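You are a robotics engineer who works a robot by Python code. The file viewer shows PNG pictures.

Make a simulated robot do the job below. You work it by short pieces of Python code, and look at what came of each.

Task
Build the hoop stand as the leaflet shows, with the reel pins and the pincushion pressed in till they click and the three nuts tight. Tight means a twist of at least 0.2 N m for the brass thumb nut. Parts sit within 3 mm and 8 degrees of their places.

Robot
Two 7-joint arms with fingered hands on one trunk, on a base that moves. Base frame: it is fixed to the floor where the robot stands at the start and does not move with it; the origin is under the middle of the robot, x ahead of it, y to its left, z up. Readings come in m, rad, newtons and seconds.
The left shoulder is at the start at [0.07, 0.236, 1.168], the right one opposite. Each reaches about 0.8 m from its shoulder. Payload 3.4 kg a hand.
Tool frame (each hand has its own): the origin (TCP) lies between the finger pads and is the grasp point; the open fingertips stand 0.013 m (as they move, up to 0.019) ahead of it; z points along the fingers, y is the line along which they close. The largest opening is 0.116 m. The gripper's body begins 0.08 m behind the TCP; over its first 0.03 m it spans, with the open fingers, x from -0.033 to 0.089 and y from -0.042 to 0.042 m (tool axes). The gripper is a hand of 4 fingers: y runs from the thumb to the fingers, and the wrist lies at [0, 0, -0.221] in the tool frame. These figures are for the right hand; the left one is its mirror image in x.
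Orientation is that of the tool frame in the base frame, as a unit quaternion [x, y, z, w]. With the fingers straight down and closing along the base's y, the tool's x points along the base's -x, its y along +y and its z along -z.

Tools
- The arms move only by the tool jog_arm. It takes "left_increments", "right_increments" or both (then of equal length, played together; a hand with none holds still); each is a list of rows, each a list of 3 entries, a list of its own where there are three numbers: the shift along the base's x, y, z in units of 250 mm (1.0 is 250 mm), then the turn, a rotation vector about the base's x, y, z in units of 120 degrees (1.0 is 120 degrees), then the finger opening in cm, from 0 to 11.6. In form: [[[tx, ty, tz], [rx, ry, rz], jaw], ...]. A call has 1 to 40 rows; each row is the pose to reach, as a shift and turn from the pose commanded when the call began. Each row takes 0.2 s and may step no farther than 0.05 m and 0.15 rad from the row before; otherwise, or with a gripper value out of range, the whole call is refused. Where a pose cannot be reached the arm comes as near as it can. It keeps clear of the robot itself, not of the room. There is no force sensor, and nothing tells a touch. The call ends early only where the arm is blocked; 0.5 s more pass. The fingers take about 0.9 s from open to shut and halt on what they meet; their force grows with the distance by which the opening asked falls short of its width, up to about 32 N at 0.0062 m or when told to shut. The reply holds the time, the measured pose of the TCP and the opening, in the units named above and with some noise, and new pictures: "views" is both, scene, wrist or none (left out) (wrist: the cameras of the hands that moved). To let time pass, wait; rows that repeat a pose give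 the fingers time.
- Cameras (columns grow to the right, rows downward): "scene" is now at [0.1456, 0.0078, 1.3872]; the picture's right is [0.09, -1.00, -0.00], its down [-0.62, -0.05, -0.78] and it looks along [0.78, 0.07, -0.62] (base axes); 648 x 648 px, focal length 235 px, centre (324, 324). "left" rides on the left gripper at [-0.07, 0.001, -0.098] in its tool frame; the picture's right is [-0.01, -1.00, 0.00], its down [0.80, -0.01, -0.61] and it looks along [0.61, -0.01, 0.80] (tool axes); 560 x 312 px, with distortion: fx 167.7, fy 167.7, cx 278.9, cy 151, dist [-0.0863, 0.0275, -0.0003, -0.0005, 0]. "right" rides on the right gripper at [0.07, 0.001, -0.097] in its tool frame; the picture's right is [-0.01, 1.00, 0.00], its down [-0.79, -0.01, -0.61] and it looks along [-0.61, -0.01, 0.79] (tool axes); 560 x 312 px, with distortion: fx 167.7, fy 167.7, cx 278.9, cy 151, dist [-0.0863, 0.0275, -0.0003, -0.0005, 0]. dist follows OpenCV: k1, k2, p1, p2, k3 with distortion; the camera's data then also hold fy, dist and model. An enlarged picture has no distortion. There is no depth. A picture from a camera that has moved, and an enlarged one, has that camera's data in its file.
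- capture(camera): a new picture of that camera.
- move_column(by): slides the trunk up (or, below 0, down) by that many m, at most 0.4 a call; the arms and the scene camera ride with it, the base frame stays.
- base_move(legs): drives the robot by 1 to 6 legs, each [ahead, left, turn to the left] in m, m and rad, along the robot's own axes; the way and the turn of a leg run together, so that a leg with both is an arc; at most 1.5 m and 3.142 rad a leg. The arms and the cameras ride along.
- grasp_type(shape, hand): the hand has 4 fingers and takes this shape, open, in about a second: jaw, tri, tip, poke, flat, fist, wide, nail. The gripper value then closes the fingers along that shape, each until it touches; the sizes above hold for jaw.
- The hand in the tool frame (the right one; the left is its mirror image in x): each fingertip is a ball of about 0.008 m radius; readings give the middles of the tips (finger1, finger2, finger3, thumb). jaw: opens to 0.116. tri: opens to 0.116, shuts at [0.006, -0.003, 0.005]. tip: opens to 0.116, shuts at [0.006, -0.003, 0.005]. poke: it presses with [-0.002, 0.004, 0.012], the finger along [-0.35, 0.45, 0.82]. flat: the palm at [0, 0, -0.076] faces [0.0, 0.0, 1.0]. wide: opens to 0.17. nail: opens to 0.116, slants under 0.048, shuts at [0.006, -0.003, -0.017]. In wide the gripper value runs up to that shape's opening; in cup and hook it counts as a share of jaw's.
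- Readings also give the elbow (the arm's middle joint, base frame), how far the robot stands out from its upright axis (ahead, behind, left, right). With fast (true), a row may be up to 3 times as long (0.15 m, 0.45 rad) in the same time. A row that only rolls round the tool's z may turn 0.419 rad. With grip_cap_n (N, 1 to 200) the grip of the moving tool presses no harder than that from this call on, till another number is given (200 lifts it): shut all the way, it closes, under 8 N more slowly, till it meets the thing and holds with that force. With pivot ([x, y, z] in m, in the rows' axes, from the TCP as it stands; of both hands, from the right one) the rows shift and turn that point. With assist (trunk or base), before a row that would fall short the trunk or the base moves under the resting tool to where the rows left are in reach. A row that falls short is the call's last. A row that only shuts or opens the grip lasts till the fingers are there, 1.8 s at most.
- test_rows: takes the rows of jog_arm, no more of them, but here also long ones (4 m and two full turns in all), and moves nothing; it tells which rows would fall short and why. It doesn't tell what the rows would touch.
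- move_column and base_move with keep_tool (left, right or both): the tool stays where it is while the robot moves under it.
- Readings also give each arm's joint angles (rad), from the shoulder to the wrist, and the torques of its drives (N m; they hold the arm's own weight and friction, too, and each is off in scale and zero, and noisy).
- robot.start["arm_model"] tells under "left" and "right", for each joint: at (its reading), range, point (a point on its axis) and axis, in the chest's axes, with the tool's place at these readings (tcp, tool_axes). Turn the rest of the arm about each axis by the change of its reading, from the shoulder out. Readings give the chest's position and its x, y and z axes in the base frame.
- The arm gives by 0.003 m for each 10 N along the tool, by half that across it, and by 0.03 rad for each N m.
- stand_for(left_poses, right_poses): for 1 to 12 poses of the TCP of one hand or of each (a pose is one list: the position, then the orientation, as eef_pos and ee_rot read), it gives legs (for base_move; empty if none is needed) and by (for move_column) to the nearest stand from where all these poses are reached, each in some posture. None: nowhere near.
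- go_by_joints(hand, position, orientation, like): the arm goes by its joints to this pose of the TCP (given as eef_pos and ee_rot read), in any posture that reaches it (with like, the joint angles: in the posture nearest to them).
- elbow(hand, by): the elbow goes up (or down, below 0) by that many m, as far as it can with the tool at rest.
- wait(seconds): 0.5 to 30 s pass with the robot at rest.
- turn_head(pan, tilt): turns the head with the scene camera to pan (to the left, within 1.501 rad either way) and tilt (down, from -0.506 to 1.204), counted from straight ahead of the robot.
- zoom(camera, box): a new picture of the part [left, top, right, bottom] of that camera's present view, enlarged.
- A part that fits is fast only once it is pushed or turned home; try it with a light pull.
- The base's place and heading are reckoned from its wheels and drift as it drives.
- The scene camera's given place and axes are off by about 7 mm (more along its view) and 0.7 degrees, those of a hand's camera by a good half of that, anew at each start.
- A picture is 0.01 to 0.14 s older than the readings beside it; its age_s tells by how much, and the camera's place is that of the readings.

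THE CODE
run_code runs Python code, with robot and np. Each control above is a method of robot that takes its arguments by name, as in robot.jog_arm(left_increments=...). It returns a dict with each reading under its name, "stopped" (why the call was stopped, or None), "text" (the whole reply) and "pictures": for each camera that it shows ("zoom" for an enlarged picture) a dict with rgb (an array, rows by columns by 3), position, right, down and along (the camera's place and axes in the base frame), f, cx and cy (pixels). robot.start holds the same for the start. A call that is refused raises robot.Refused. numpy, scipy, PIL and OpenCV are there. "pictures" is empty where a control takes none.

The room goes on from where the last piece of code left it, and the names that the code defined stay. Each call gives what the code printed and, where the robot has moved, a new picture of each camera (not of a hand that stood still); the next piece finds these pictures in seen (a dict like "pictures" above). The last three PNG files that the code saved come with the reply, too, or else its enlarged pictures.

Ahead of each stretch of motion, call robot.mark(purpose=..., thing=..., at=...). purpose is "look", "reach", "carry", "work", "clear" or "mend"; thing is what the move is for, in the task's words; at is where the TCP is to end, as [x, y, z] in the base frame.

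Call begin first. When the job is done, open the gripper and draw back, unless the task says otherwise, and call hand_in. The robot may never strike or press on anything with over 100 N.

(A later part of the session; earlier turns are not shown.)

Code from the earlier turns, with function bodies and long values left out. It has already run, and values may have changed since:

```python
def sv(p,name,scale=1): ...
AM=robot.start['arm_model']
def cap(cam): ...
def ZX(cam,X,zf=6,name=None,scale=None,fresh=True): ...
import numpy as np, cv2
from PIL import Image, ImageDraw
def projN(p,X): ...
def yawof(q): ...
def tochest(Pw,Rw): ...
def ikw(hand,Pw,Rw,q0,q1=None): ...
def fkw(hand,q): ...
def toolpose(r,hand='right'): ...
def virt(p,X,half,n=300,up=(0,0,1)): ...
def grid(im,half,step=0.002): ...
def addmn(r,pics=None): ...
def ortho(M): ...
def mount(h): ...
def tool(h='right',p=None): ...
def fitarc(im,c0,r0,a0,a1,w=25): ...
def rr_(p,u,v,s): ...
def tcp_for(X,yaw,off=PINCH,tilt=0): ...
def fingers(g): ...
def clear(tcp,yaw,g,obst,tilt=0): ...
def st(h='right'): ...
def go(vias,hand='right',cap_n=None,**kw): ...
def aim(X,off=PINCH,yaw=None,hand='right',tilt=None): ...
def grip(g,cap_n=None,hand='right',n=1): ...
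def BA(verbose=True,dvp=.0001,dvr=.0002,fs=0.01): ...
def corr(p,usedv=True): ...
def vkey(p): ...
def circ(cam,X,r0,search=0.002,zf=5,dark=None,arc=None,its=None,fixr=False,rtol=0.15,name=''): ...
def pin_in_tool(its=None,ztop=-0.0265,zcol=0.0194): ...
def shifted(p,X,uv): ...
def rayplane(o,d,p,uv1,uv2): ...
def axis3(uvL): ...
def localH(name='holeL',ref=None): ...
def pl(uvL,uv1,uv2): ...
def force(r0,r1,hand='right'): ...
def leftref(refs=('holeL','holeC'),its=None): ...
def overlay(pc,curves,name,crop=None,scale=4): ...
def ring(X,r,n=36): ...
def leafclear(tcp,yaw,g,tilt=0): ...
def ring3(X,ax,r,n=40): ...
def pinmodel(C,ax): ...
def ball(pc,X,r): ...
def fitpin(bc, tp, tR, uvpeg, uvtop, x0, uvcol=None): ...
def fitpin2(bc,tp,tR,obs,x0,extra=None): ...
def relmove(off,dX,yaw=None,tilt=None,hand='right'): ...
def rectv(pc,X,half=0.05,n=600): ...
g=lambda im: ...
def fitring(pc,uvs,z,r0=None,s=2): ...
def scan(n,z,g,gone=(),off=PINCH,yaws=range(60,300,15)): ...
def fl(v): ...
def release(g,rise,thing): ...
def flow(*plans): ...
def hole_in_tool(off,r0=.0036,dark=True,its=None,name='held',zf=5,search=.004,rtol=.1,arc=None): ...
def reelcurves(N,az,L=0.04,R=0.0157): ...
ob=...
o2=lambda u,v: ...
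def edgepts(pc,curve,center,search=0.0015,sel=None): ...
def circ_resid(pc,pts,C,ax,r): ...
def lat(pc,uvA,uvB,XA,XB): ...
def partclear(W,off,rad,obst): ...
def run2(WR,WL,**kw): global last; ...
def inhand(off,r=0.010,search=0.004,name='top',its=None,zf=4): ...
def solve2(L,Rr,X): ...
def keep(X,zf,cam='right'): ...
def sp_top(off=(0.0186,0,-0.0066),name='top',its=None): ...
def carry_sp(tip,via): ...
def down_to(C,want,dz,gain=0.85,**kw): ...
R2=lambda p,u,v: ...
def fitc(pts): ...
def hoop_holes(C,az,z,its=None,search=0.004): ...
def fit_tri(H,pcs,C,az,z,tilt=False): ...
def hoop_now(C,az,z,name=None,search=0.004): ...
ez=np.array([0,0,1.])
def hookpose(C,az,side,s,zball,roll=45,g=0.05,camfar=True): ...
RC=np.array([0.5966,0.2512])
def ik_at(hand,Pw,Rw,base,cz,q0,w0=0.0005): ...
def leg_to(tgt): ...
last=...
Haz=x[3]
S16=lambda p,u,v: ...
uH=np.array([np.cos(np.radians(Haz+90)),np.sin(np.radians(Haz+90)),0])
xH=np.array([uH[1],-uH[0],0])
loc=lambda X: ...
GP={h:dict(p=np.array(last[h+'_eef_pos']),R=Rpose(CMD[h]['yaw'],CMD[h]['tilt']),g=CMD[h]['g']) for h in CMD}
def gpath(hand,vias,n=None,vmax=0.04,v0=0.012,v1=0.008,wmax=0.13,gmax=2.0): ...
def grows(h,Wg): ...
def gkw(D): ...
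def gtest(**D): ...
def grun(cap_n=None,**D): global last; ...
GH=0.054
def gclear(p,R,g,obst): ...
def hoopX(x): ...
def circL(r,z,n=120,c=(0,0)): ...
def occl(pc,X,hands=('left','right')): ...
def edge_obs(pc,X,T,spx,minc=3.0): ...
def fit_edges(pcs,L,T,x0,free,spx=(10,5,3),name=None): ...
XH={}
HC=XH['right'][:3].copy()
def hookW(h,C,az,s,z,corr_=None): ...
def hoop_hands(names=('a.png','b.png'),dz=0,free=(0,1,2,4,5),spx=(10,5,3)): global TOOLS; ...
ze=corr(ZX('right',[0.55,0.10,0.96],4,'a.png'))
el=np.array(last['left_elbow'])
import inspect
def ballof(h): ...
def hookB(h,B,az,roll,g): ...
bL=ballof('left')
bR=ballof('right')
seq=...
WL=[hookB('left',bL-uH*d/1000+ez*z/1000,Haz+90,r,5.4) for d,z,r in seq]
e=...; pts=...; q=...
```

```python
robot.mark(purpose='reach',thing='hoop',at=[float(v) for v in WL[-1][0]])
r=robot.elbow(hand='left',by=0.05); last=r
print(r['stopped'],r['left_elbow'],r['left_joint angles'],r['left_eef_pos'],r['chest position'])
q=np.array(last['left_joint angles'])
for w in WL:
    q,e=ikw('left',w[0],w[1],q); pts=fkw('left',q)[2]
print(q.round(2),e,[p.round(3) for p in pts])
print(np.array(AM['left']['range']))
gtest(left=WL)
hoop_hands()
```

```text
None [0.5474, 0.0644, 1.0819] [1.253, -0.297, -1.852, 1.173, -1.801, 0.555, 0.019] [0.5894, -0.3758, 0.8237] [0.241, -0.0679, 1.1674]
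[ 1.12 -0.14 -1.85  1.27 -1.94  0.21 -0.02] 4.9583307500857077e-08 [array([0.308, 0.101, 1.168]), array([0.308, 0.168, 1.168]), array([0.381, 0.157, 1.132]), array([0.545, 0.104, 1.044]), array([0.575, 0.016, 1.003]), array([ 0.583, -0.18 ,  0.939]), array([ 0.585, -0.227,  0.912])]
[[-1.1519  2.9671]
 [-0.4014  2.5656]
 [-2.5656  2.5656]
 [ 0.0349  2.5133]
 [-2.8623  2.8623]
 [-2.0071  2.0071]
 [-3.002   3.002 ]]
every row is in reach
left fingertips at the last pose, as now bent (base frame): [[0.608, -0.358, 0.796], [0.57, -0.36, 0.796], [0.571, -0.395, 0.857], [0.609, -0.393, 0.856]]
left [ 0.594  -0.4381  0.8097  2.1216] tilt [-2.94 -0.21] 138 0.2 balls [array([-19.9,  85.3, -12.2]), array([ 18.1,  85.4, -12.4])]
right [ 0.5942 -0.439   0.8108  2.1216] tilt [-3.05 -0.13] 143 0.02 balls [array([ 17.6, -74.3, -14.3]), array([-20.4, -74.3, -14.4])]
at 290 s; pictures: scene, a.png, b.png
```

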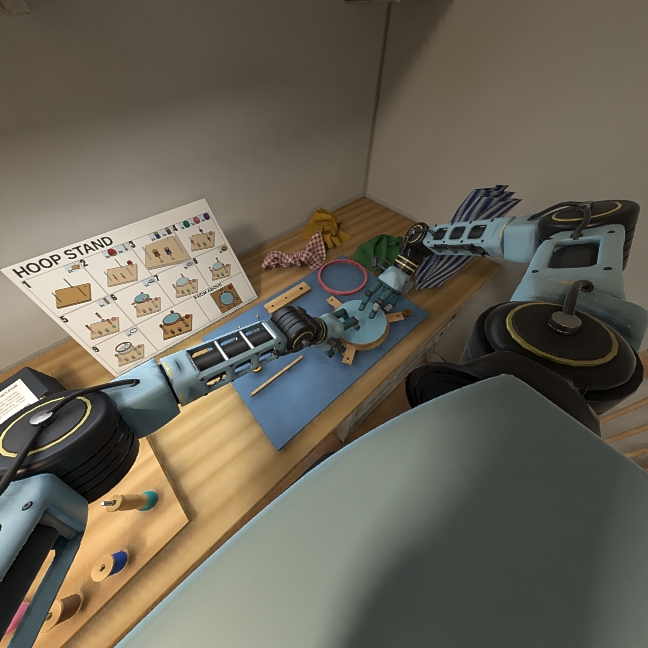

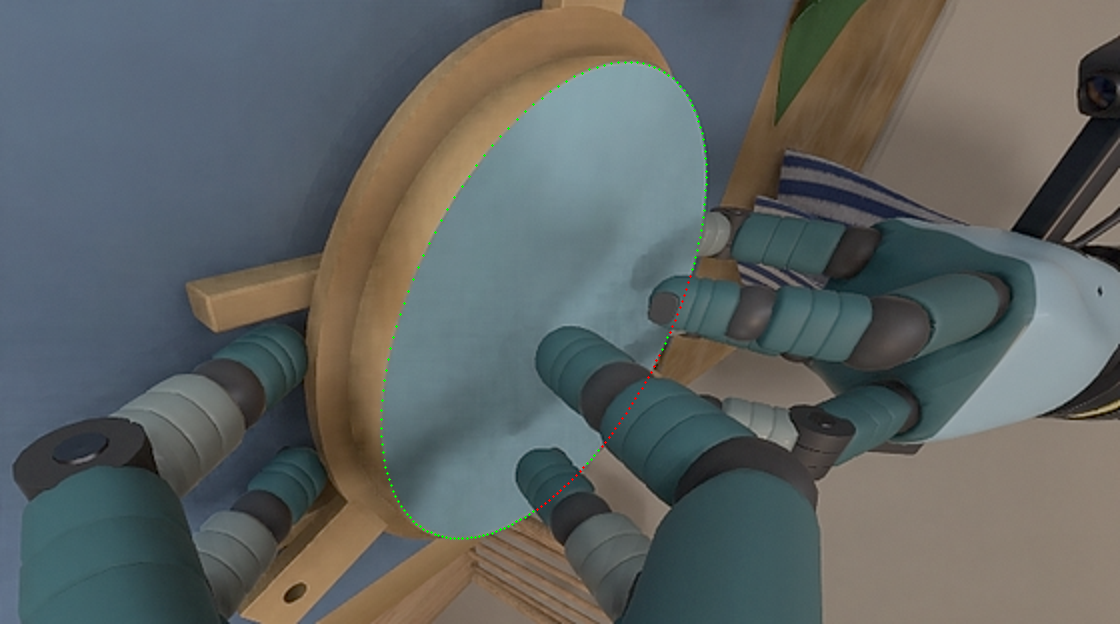

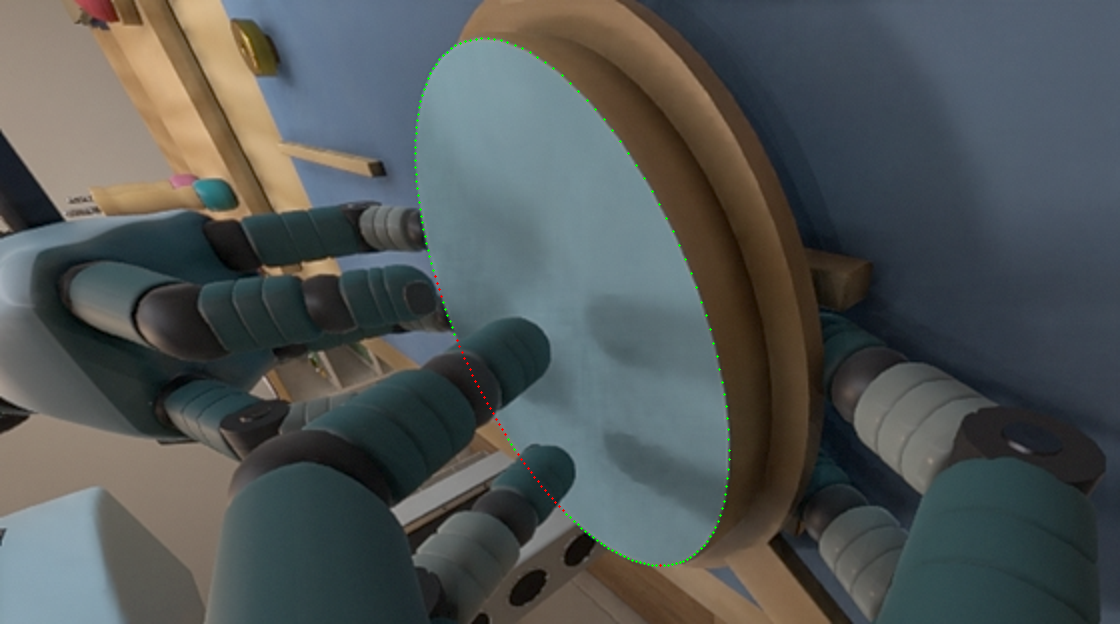

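```python
seq=[(0.0,-1.2,38),(0.5,-2.5,35),(1.8,-2.6,36),(2.6,-2.6,40),(3.3,-2.5,45),(4.0,-2.3,50),(4.7,-2.1,55),(5.5,-1.8,59),(6.4,-1.6,60),(7.3,-1.5,60),(8.0,-1.5,60)]
WL=[hookB('left',bL-uH*d/1000+ez*z/1000,Haz+90,r,5.4) for d,z,r in seq]
robot.mark(purpose='reach',thing='hoop',at=[float(v) for v in WL[-1][0]])
grun(left=WL)
print(last['left_fingertips'],last['right_fingertips'])
hoop_hands()
```

```text
t=292.5 left cmd=[ 0.5906 -0.3723  0.8284] err mm=[0.2 0.6 1.9] mrad=[1. 5. 2.] w=0.054 q=[1.129, -0.138, -1.861, 1.283, -2.007, 0.204, 0.068] elbow=[0.548, 0.1083, 1.0456] tq=[9.84, -3.11, 5.63, 1.4, -0.01, -0.56, -0.18]
[[-0.0192, 0.0367, 0.0053], [0.0202, 0.0359, 0.0049], [0.0192, -0.0347, 0.0053], [-0.0191, -0.0351, 0.0047]] [[0.0186, 0.035, 0.0039], [-0.0197, 0.0352, 0.0044], [-0.019, -0.0349, 0.0055], [0.0178, -0.0348, 0.0053]]
left [ 0.5935 -0.4414  0.8121  2.1216] tilt [-3.5   0.21] 150 0.03 balls [array([-19.3,  83. , -14.6]), array([ 18.7,  83. , -14.8])]
right [ 0.594  -0.4423  0.8123  2.1216] tilt [-3.43  0.24] 149 0.03 balls [array([ 17.8, -71. , -15.7]), array([-20.2, -71.1, -15.8])]
at 293 s; pictures: scene, left, a.png, b.png
```

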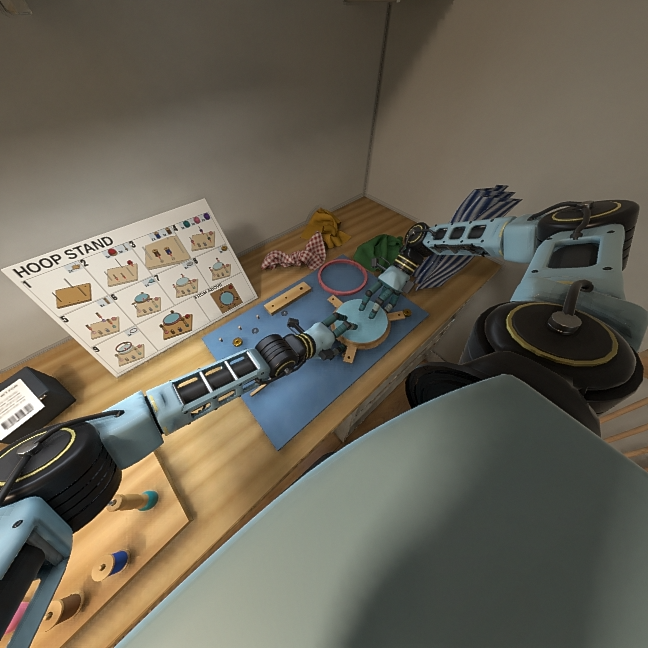

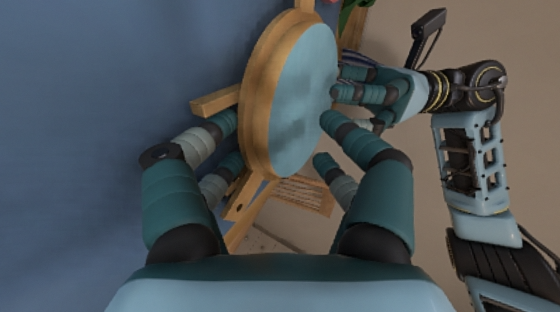

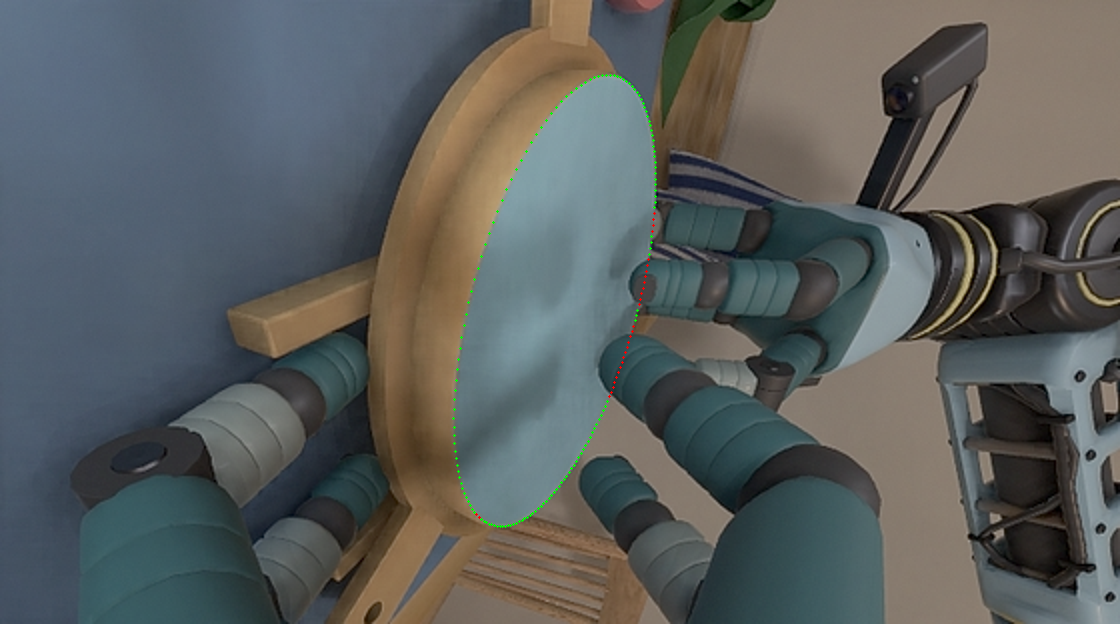

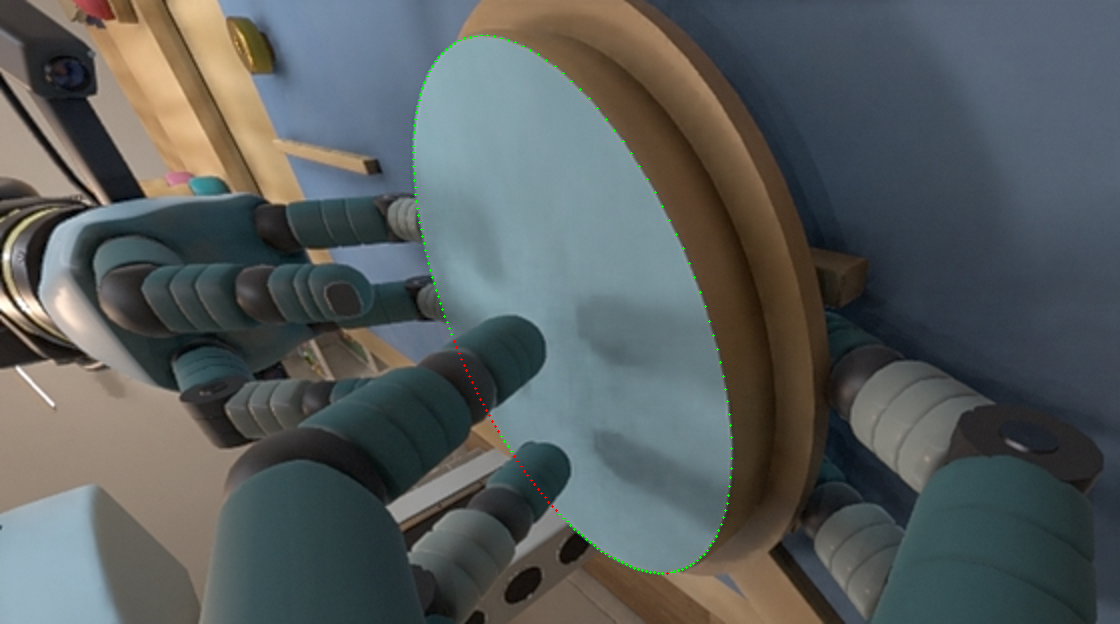

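```python
tp,tR=tool('left'); B=tp+tR@np.array([0,0.035,0.005]); print(B)
zl=ZX('left',B,4,'a.png')
zs=ZX('scene',B,6,'b.png')
tp2,tR2=tool('right'); B2=tp2+tR2@np.array([0,0.035,0.005]); print(B2)
zr=ZX('right',B2,4,'c.png')
```

```text
[ 0.5902 -0.3585  0.7975]
[ 0.5955 -0.5133  0.7966]
at 293 s; pictures: a.png, b.png, c.png
```

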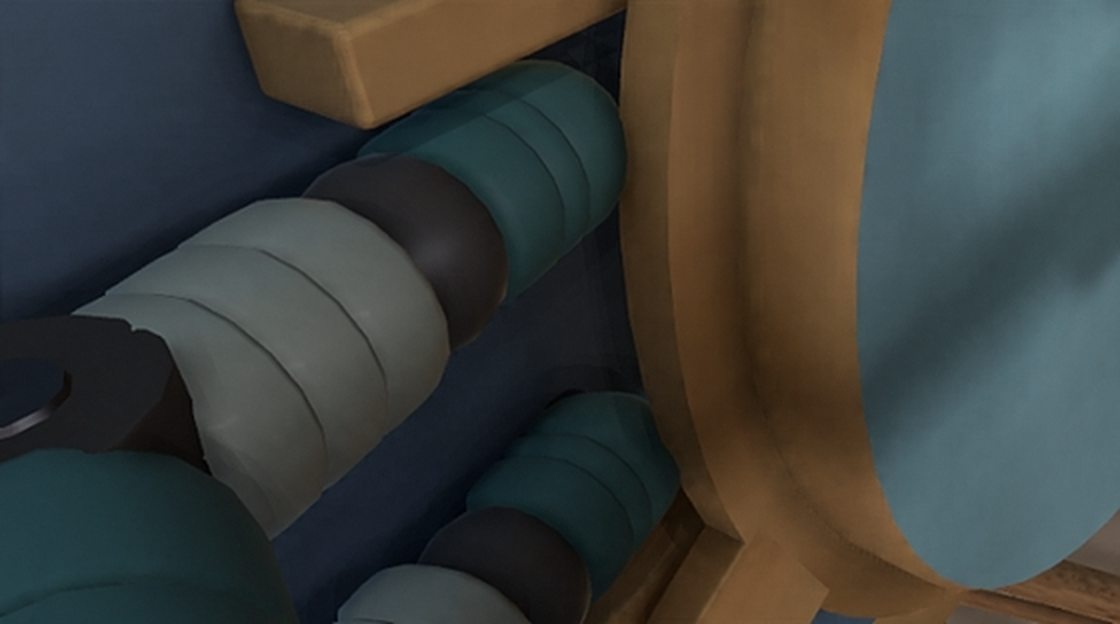

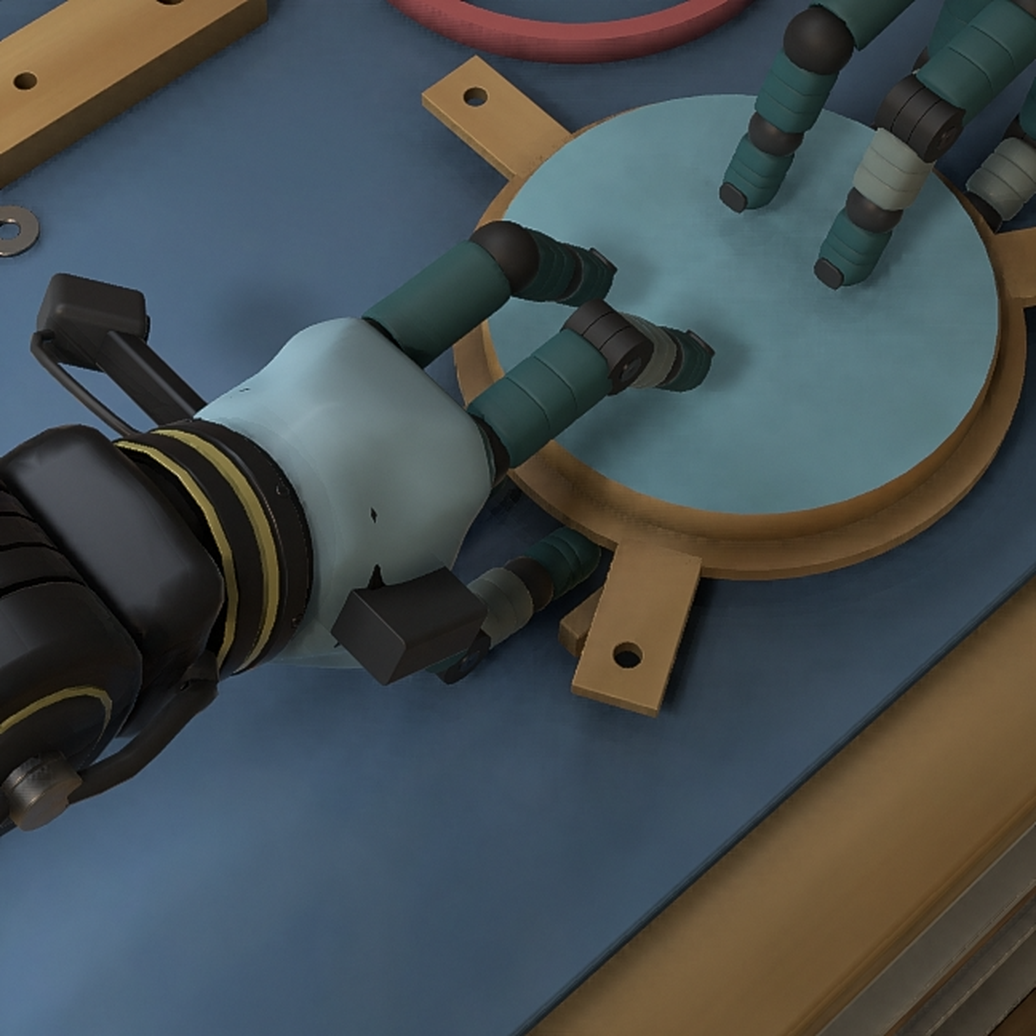

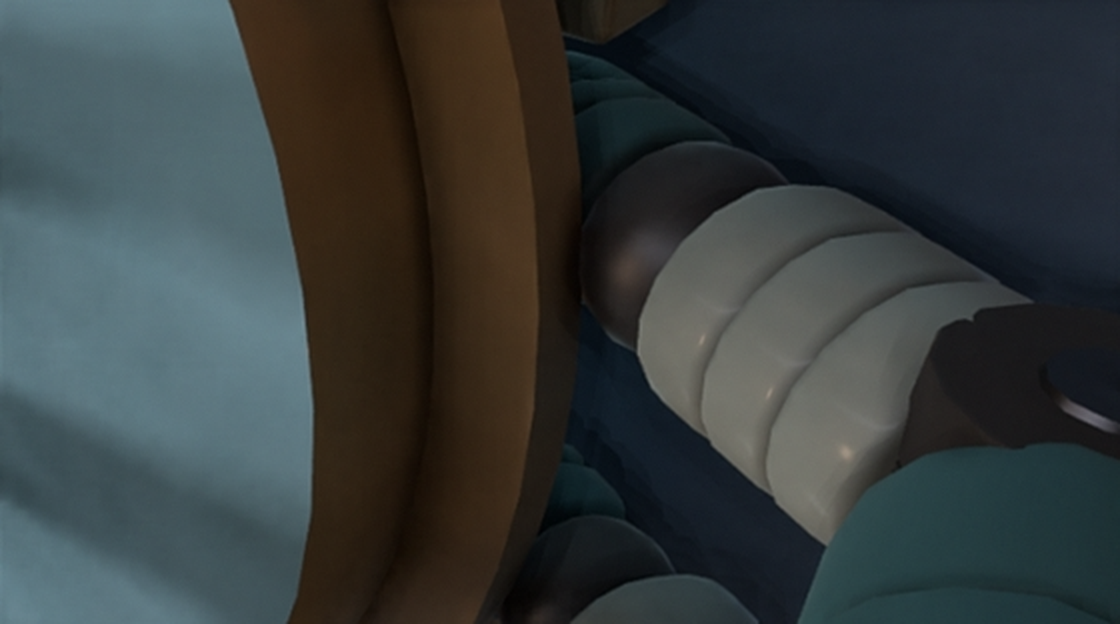

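```python
def slant(g): return np.interp(g*5+8,[17,53,79],[30,0,-22])
def surf(side,hp,u):
    # hp=(y,z,roll,g) ball centre mm; u arc length from link tangent point (u>0 on link). returns point, slope(deg)
    sl=90-hp[2]-slant(hp[3]); o=side
    if u>=0: a=np.radians(sl); return np.array([hp[0]+o*(-8*np.sin(a)+u*np.cos(a)),hp[1]+8*np.cos(a)+u*np.sin(a)]),sl
    a=np.radians(sl)-u/8; return np.array([hp[0]-o*8*np.sin(a),hp[1]+8*np.cos(a)]),np.degrees(a)
from scipy.optimize import brentq
def sim(Ls,Rs,e0,phi,kc,uR=13.0,rest=3,verbose=False):
    Ls=np.array(Ls,float);Rs=np.array(Rs,float)
    uL=-8*np.radians((90-e0)-(90-Ls[0,2]-slant(Ls[0,3])))
    D=lambda l,r,a,b:np.linalg.norm(surf(1,l,a)[0]-surf(-1,r,b)[0])
    d0=D(Ls[0],Rs[0],uL,uR); n=len(Ls); out=[]
    for t in np.arange(0,(n-1)+rest*5,0.1):
        l=[np.interp(t,range(n),Ls[:,k]) for k in range(4)]; r=[np.interp(t,range(n),Rs[:,k]) for k in range(4)]
        sL=surf(1,l,uL)[1]; sR=surf(-1,r,uR)[1]
        if sL>88 or sR>88: return 'FELL %s at row %.1f'%('L' if sL>88 else 'R',t)
        a,b=np.radians([sL,sR])
        # creep: v=kc*(H cos s - sin s); choose H to keep the distance
        gap=(D(l,r,uL,uR)-d0)/0.02
        H=(-gap/kc+np.sin(a)*np.cos(a)+np.sin(b)*np.cos(b))/(np.cos(a)**2+np.cos(b)**2)
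        up=[np.tan(min(x+np.radians(phi),1.55)) for x in (a,b)]; dn=[np.tan(x-np.radians(phi)) for x in (a,b)]
        slip=None
        if H>min(up): H=min(up); slip=int(np.argmin(up))
        if H<max(dn): 
            if max(dn)>min(up): H=min(up); slip=int(np.argmin(up)); 
            else: H=max(dn); slip=int(np.argmax(dn))
        v=[kc*(H*np.cos(x)-np.sin(x)) for x in (a,b)]
        if max(dn)>min(up): v[1-slip]=-15
        uL+=v[0]*0.02; uR+=v[1]*0.02
        if slip is not None:
            for _ in range(3):
                g_=D(l,r,uL,uR)-d0
                if slip==0: uL-=g_/max(np.cos(np.radians(surf(1,l,uL)[1])),.1)
                else: uR-=g_/max(np.cos(np.radians(surf(-1,r,uR)[1])),.1)
        if verbose and abs(t-round(t))<1e-6 and t<n+1: print(int(round(t)),round(uL,1),round(uR,1),round(sL),round(sR),round(H,2),surf(1,l,uL)[0].round(1),surf(-1,r,uR)[0].round(1))
    return 'uL %.1f uR %.1f slopes %d %d'%(uL,uR,sL,sR)
def interp_keys(K):
    K=np.array(K,float); return np.array([[np.interp(t,K[:,0],K[:,k]) for k in range(1,5)] for t in range(int(K[-1,0])+1)])
KL=[(0,84,0,60,5.4),(4,81,4,68,3.0),(7,75,5,68,3.0),(13,74,6,45,4.8)]
KR=[(0,-71,0,42,5.4),(4,-74,1,34,7.8),(7,-74,1,34,7.8),(13,-71,6,45,4.8)]
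for e0 in (25,33,42):
    for phi in (15,25,40):
        print(e0,phi,[sim(interp_keys(KL),interp_keys(KR),e0,phi,kc) for kc in (0.3,1,3)])
print(sim(interp_keys(KL),interp_keys(KR),30,25,1,verbose=True))
```

```text
25 15 ['FELL L at row 1.4', 'FELL L at row 1.4', 'FELL L at row 1.4']
25 25 ['uL 4.8 uR 14.4 slopes 27 27', 'uL 5.3 uR 13.8 slopes 27 27', 'uL 6.3 uR 12.9 slopes 27 27']
25 40 ['uL 2.5 uR 16.6 slopes 27 27', 'uL 2.6 uR 16.4 slopes 27 27', 'uL 2.9 uR 16.2 slopes 27 27']
33 15 ['uL 19.1 uR 0.4 slopes 27 27', 'uL 19.4 uR 0.1 slopes 27 27', 'FELL R at row 12.4']
33 25 ['uL 8.9 uR 10.9 slopes 27 27', 'uL 9.5 uR 10.3 slopes 27 27', 'uL 10.4 uR 9.4 slopes 27 27']
33 40 ['uL 4.2 uR 15.4 slopes 27 27', 'uL 4.2 uR 15.5 slopes 27 27', 'uL 4.6 uR 15.1 slopes 27 27']
42 15 ['FELL R at row 11.0', 'FELL R at row 11.0', 'FELL R at row 10.8']
42 25 ['uL 13.3 uR 7.2 slopes 27 27', 'uL 13.5 uR 7.0 slopes 27 27', 'uL 13.9 uR 6.6 slopes 27 27']
42 40 ['uL 6.1 uR 14.4 slopes 27 27', 'uL 5.8 uR 14.7 slopes 27 27', 'uL 6.1 uR 14.3 slopes 27 27']
0 -6.3 13.0 60 33 0.93 [77.1  4. ] [-77.5  13.8]
1 -6.3 14.0 55 38 1.92 [76.7  5.5] [-78.   15.1]
2 -6.2 15.0 50 42 2.36 [76.4  7.1] [-78.3  16.5]
3 -5.7 15.8 43 46 2.49 [76.4  8.9] [-78.3  17.7]
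4 -4.6 15.9 31 51 1.48 [77.  10.9] [-77.8  18.4]
5 -2.4 15.9 16 51 0.86 [77.  12.1] [-77.8  18.4]
6 -0.1 15.5 1 51 0.48 [77.3 12.7] [-77.5  18.1]
7 3.8 12.5 -3 51 0.4 [79.3 12.8] [-75.6  15.7]
8 5.1 11.2 2 47 0.51 [79.6 13.3] [-75.3  15.5]
9 5.6 11.2 7 43 0.63 [79.2 14. ] [-75.7  16.2]
10 6.2 11.2 12 39 0.76 [78.8 14.6] [-76.1  16.8]
11 6.8 11.2 17 35 0.91 [78.4 15.3] [-76.5  17.3]
12 7.4 11.2 22 31 1.09 [78.  16.1] [-76.9  17.8]
13 8.2 11.3 28 28 1.3 [77.5 16.9] [-77.4  18.3]
14 8.2 11.3 28 28 0.52 [77.5 16.9] [-77.4  18.3]
uL 8.2 uR 11.3 slopes 27 27
at 293 s; pictures: none, as the robot has not moved
```

```python
import time as _t
def mk(v):
    KL=[(0,84,0,60,5.4),(4,v[0],4,v[1],3.4),(7,v[2],5,v[3],3.4),(11,v[4],6,44,5.0)]
    KR=[(0,-71,0,42,5.4),(4,v[5],1,v[6],7.6),(7,v[7],3,v[8],6.4),(11,-(145-v[4]),6,44,5.0)]
    return interp_keys(KL),interp_keys(KR)
cases=[(28,18,1),(28,40,0.5),(42,18,1),(35,25,3),(25,28,1)]
def score(v):
    L_,R_=mk(v); sc=[]
    for e0,phi,kc in cases:
        o=sim(L_,R_,e0,phi,kc,rest=0.2)
        sc.append(-10 if o.startswith('FELL') else min(float(o.split()[1]),float(o.split()[3])))
    return min(sc)+0.1*np.mean(sc),sc
rng=np.random.default_rng(0); v=np.array([81,67,76,58,74,-73,34,-72,38.]); best=score(v); t0=_t.time(); k=0
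while _t.time()-t0<25:
    w=v+rng.normal(size=9)*np.array([1,1.5,1,2,0,1,1.5,1,1.5])*(rng.random(9)<0.5); w[1]=min(w[1],68); w[6]=max(w[6],32); s=score(w); k+=1
    if s[0]>best[0]: v,best=w,s
print(k,v.round(1),best)
L_,R_=mk(v)
for e0 in (22,28,35,45):
    for phi in (15,25,40): print(e0,phi,[sim(L_,R_,e0,phi,kc,rest=1) for kc in (0.3,3)])
vbest=v
```

```text
245 [ 81.5  68.   70.1  46.   74.  -76.2  34.7 -73.2  40. ] (np.float64(9.828), [9.7, 9.2, 9.1, 9.5, 8.9])
22 15 ['FELL L at row 1.2', 'FELL L at row 1.2']
22 25 ['FELL L at row 7.3', 'FELL L at row 7.3']
22 40 ['uL 8.6 uR 11.3 slopes 29 29', 'uL 3.7 uR 16.1 slopes 29 29']
28 15 ['uL 11.8 uR 8.5 slopes 29 29', 'uL 11.4 uR 8.8 slopes 29 29']
28 25 ['uL 9.5 uR 10.7 slopes 29 29', 'uL 8.5 uR 11.7 slopes 29 29']
28 40 ['uL 9.4 uR 10.9 slopes 29 29', 'uL 5.9 uR 14.2 slopes 29 29']
35 15 ['uL 13.3 uR 7.5 slopes 29 29', 'uL 12.8 uR 7.9 slopes 29 29']
35 25 ['uL 10.3 uR 10.5 slopes 29 29', 'uL 9.5 uR 11.2 slopes 29 29']
35 40 ['uL 10.1 uR 10.7 slopes 29 29', 'uL 8.0 uR 12.7 slopes 29 29']
45 15 ['uL 15.1 uR 6.5 slopes 29 29', 'uL 15.1 uR 6.6 slopes 29 29']
45 25 ['uL 11.4 uR 10.3 slopes 29 29', 'uL 11.0 uR 10.7 slopes 29 29']
45 40 ['uL 11.2 uR 10.5 slopes 29 29', 'uL 9.9 uR 11.8 slopes 29 29']
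at 293 s; pictures: none, as the robot has not moved
```

```python
L_=interp_keys([(0,84,0,60,5.4),(4,81,7,67,3.4),(7,72,8,55,3.4),(11,73.5,9,44,5.0)]); L_[5:,3]=[3.4,3.9,4.5,5,5,5,5]
R_=interp_keys([(0,-71,0,42,5.4),(4,-75,1,34.5,7.6),(7,-73,4,39,6.4),(11,-71.5,9,44,5.0)])
for e0 in (24,28,35,45):
    for phi in (15,25,40): print(e0,phi,[sim(L_,R_,e0,phi,kc,rest=1) for kc in (0.3,3)])
bL=ballof('left'); bL[2]=0.7977; bR=ballof('right')
WL=[hookB('left',bL+uH*(l[0]-84)/1000+ez*l[1]/1000,Haz+90,l[2],round(l[3],2)) for l in L_[1:]]
WR=[hookB('right',bR+uH*(l[0]+71)/1000+ez*l[1]/1000,Haz+90,l[2],round(l[3],2)) for l in R_[1:]]
gtest(left=WL,right=WR)
for h,W in (('left',WL),('right',WR)):
    q=np.array(last[h+'_joint angles'])
    for w in W:
        q,e=ikw(h,w[0],w[1],q); pts=fkw(h,q)[2]; print(h,q.round(2),pts[3].round(3),pts[6].round(3))
```

```text
24 15 ['FELL L at row 1.3', 'FELL L at row 1.3']
24 25 ['FELL L at row 7.5', 'uL 4.7 uR 15.2 slopes 29 29']
24 40 ['uL 5.0 uR 14.9 slopes 29 29', 'uL 3.3 uR 16.6 slopes 29 29']
28 15 ['uL 7.8 uR 12.5 slopes 29 29', 'uL 7.4 uR 12.8 slopes 29 29']
28 25 ['uL 5.2 uR 14.9 slopes 29 29', 'uL 5.6 uR 14.6 slopes 29 29']
28 40 ['uL 5.6 uR 14.6 slopes 29 29', 'uL 4.6 uR 15.5 slopes 29 29']
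35 15 ['uL 10.5 uR 10.3 slopes 29 29', 'uL 11.1 uR 9.6 slopes 29 29']
35 25 ['uL 6.6 uR 14.1 slopes 29 29', 'uL 7.0 uR 13.8 slopes 29 29']
35 40 ['uL 6.7 uR 14.0 slopes 29 29', 'uL 6.2 uR 14.5 slopes 29 29']
45 15 ['uL 14.5 uR 7.2 slopes 29 29', 'uL 15.3 uR 6.4 slopes 29 29']
45 25 ['uL 8.4 uR 13.3 slopes 29 29', 'uL 8.7 uR 13.0 slopes 29 29']
45 40 ['uL 8.3 uR 13.4 slopes 29 29', 'uL 8.0 uR 13.7 slopes 29 29']
every row is in reach
left fingertips at the last pose, as now bent (base frame): [[0.608, -0.367, 0.805], [0.57, -0.369, 0.805], [0.572, -0.42, 0.854], [0.61, -0.418, 0.854]]
right fingertips at the last pose, as now bent (base frame): [[0.613, -0.515, 0.805], [0.575, -0.516, 0.805], [0.574, -0.466, 0.853], [0.611, -0.464, 0.853]]
left [ 1.15 -0.14 -1.9   1.27 -1.96  0.13  0.05] [0.548 0.104 1.051] [ 0.585 -0.224  0.909]
left [ 1.14 -0.13 -1.9   1.27 -1.96  0.09  0.04] [0.547 0.107 1.048] [ 0.585 -0.221  0.904]
left [ 1.13 -0.12 -1.91  1.27 -1.96  0.05  0.03] [0.546 0.109 1.045] [ 0.585 -0.217  0.9  ]
left [ 1.12 -0.11 -1.93  1.26 -1.96  0.    0.03] [0.546 0.111 1.044] [ 0.585 -0.214  0.895]
left [ 1.15 -0.14 -1.92  1.26 -1.96  0.09  0.05] [0.547 0.103 1.051] [ 0.585 -0.224  0.905]
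left [ 1.19 -0.19 -1.92  1.24 -1.91  0.17  0.06] [0.549 0.091 1.062] [ 0.586 -0.235  0.917]
left [ 1.23 -0.24 -1.92  1.21 -1.84  0.25  0.04] [0.549 0.078 1.073] [ 0.586 -0.248  0.929]
left [ 1.25 -0.27 -1.91  1.19 -1.8   0.31  0.03] [0.549 0.071 1.079] [ 0.586 -0.255  0.937]
left [ 1.27 -0.29 -1.91  1.17 -1.76  0.37  0.01] [0.548 0.064 1.084] [ 0.587 -0.262  0.943]
left [ 1.28 -0.32 -1.9   1.14 -1.73  0.43 -0.  ] [0.546 0.057 1.088] [ 0.587 -0.268  0.948]
left [ 1.29 -0.35 -1.9   1.11 -1.69  0.48 -0.02] [0.543 0.049 1.092] [ 0.587 -0.274  0.953]
right [ 1.36  1.53 -1.9   1.45 -0.77  1.25 -2.03] [ 0.342 -0.576  1.15 ] [ 0.597 -0.595  0.953]
right [ 1.37  1.55 -1.9   1.49 -0.82  1.23 -1.99] [ 0.337 -0.577  1.152] [ 0.597 -0.589  0.958]
right [ 1.38  1.57 -1.89  1.54 -0.87  1.21 -1.94] [ 0.333 -0.577  1.153] [ 0.597 -0.583  0.962]
right [ 1.38  1.58 -1.88  1.58 -0.92  1.19 -1.9 ] [ 0.33  -0.577  1.154] [ 0.596 -0.576  0.966]
right [ 1.38  1.57 -1.88  1.55 -0.88  1.21 -1.93] [ 0.332 -0.577  1.154] [ 0.596 -0.581  0.964]
right [ 1.38  1.56 -1.89  1.52 -0.84  1.23 -1.96] [ 0.334 -0.577  1.153] [ 0.597 -0.586  0.962]
right [ 1.37  1.55 -1.89  1.48 -0.81  1.24 -2.  ] [ 0.337 -0.577  1.152] [ 0.597 -0.592  0.96 ]
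right [ 1.37  1.54 -1.9   1.46 -0.78  1.26 -2.02] [ 0.339 -0.576  1.151] [ 0.597 -0.596  0.958]
right [ 1.36  1.53 -1.9   1.43 -0.75  1.28 -2.05] [ 0.342 -0.576  1.151] [ 0.597 -0.6    0.957]
right [ 1.36  1.52 -1.91  1.4  -0.71  1.29 -2.08] [ 0.344 -0.576  1.15 ] [ 0.597 -0.604  0.955]
right [ 1.35  1.51 -1.91  1.37 -0.68  1.31 -2.1 ] [ 0.347 -0.575  1.149] [ 0.597 -0.609  0.953]
at 293 s; pictures: scene
```

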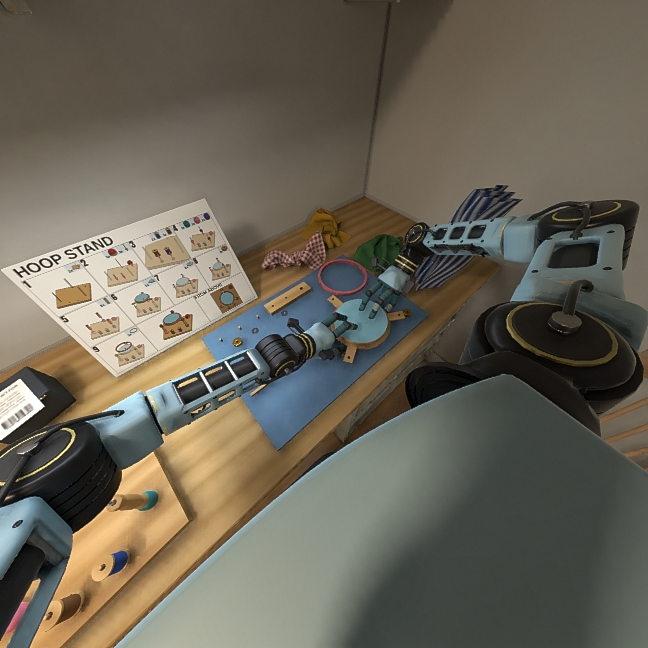

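```python
L_=interp_keys([(0,84,0,60,5.4),(4,80.5,6,65,3.4),(7,72,8,55,3.4),(11,73.5,9,44,5.0)]); L_[5:,3]=[3.4,3.9,4.5,5,5,5,5]
R_=interp_keys([(0,-71,0,42,5.4),(4,-75.5,1,33,7.9),(7,-73.5,4,38,6.6),(11,-71.5,9,44,5.0)])
for e0 in (24,28,35,45):
    print(e0,[sim(L_,R_,e0,phi,1,rest=1) for phi in (15,25,40)])
WL=[hookB('left',bL+uH*(l[0]-84)/1000+ez*l[1]/1000,Haz+90,l[2],round(l[3],2)) for l in L_[1:]]
WR=[hookB('right',bR+uH*(l[0]+71)/1000+ez*l[1]/1000,Haz+90,l[2],round(l[3],2)) for l in R_[1:]]
robot.mark(purpose='reach',thing='hoop',at=[float(v) for v in WL[-1][0]])
grun(left=WL,right=WR)
print(last['left_fingertips'],last['right_fingertips'])
for h in XH: XH[h][4]=0
hoop_hands(dz=[0,0,0.011],spx=(30,15,8,4))
```

```text
24 ['FELL L at row 1.3', 'uL 3.6 uR 16.2 slopes 29 29', 'uL 4.3 uR 15.6 slopes 29 29']
28 ['uL 7.3 uR 12.9 slopes 29 29', 'uL 4.6 uR 15.5 slopes 29 29', 'uL 5.0 uR 15.1 slopes 29 29']
35 ['uL 11.2 uR 9.5 slopes 29 29', 'uL 6.2 uR 14.5 slopes 29 29', 'uL 6.2 uR 14.5 slopes 29 29']
45 ['uL 16.5 uR 5.1 slopes 29 29', 'uL 8.2 uR 13.5 slopes 29 29', 'uL 7.8 uR 13.9 slopes 29 29']
t=295.5 left cmd=[ 0.5913 -0.3899  0.8332] err mm=[-2.2 -1.8 -0.8] mrad=[-2.  7.  1.] w=0.0501 q=[1.271, -0.34, -1.871, 1.124, -1.744, 0.503, -0.002] elbow=[0.5441, 0.0573, 1.0841] tq=[9.91, -2.87, 5.98, 0.69, -0.08, -0.49, -0.13]
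t=295.5 right cmd=[ 0.5932 -0.493   0.8331] err mm=[ 0.7 -0.3  0.2] mrad=[-2.  4.  1.] w=0.0497 q=[1.333, 1.52, -1.888, 1.384, -0.695, 1.312, -2.093] elbow=[0.3465, -0.5725, 1.149] tq=[5.36, 2.82, 5.57, -0.57, 0.51, 0.24, -0.01]
[[-0.0192, 0.0331, 0.0053], [0.0187, 0.0337, 0.0047], [0.0192, -0.0327, 0.0051], [-0.0184, -0.0331, 0.0042]] [[0.0192, 0.0328, 0.0043], [-0.0191, 0.0323, 0.0044], [-0.0193, -0.0328, 0.0043], [0.0175, -0.0335, 0.0036]]
left [ 0.6143 -0.4127  0.8368  2.1216] tilt [ 8.88 -4.16] 100 0.65 balls [array([-43.7,  43.7, -32.2]), array([ -5.7,  43.7, -32.5])]
right [ 0.5897 -0.4222  0.8221  2.1216] tilt [10.55  1.8 ] 132 0.13 balls [array([ 20.5, -92.9, -16.7]), array([-17.5, -93. , -16.5])]
at 296 s; pictures: scene, right, left, a.png, b.png
```

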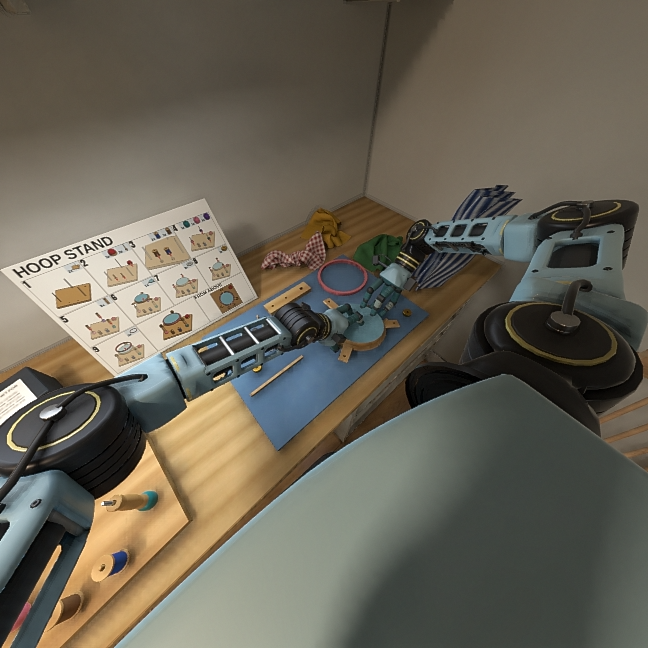

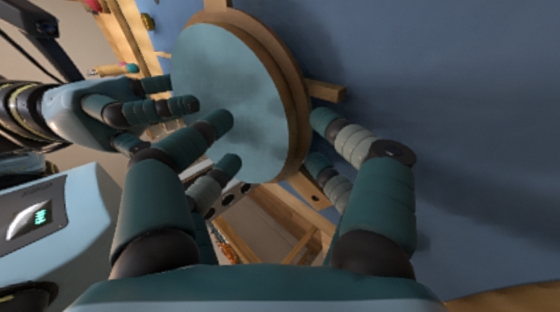

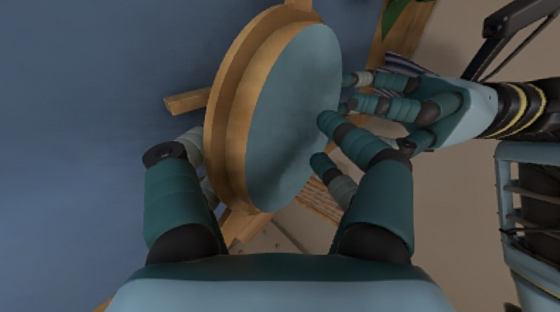

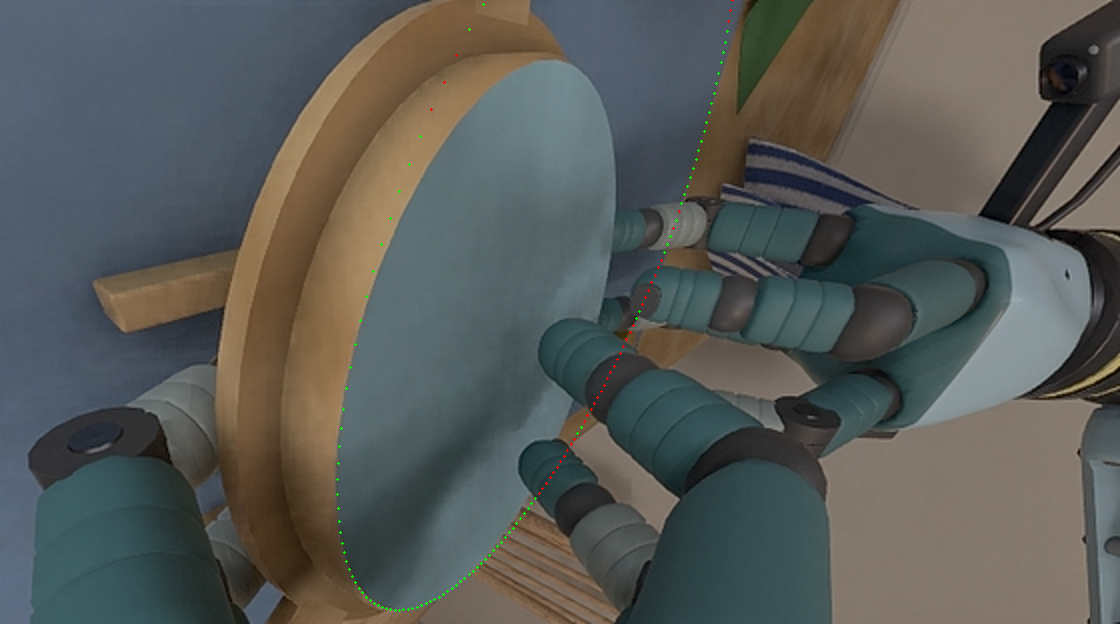

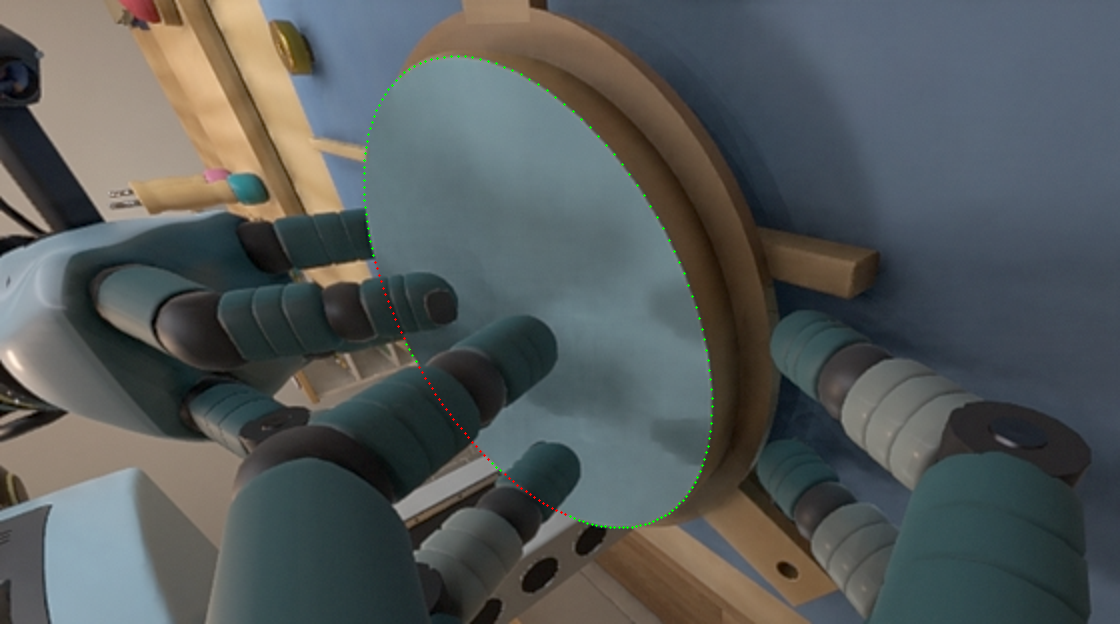

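```python
XH['left']=XH['right'].copy()
hoop_hands(spx=(10,5,3))
pcs=ZX('left',XH['right'][:3]+[0,0.08,0.01],1.5)
tp,tR=tool('left'); F=fingers(0.05)
cur=[]
for f in F:
    X=tp+tR@f[:3]; cur.append(ball(pcs,X,f[3]))
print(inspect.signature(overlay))
im=Image.fromarray(np.asarray(pcs['rgb']).astype(np.uint8)).resize((1120,624),Image.BICUBIC); D=ImageDraw.Draw(im)
for c in cur[::2]:
    uv=projN(pcs,c)*2; D.line([tuple(u) for u in uv]+[tuple(uv[0])],fill=(255,255,0))
for Rr,zz,col in ((0.084,0,(255,0,0)),(0.084,-0.007,(0,255,0)),(0.080,-0.007,(0,255,255))):
    a=np.linspace(0,2*np.pi,200); uv=projN(pcs,hoopX(XH['left'])(np.c_[Rr*np.cos(a),Rr*np.sin(a),0*a+zz]))*2
    for u,v in uv: D.ellipse([u-1,v-1,u+1,v+1],fill=col)
im.save('c.png')
zs=ZX('scene',XH['right'][:3],5,'b.png')
```

```text
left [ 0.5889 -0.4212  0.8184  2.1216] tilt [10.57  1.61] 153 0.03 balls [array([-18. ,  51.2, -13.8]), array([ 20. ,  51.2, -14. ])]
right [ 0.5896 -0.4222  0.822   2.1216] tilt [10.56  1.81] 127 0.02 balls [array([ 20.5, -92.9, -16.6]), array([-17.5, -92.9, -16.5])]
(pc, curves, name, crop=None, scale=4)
at 296 s; pictures: a.png, c.png, b.png
```

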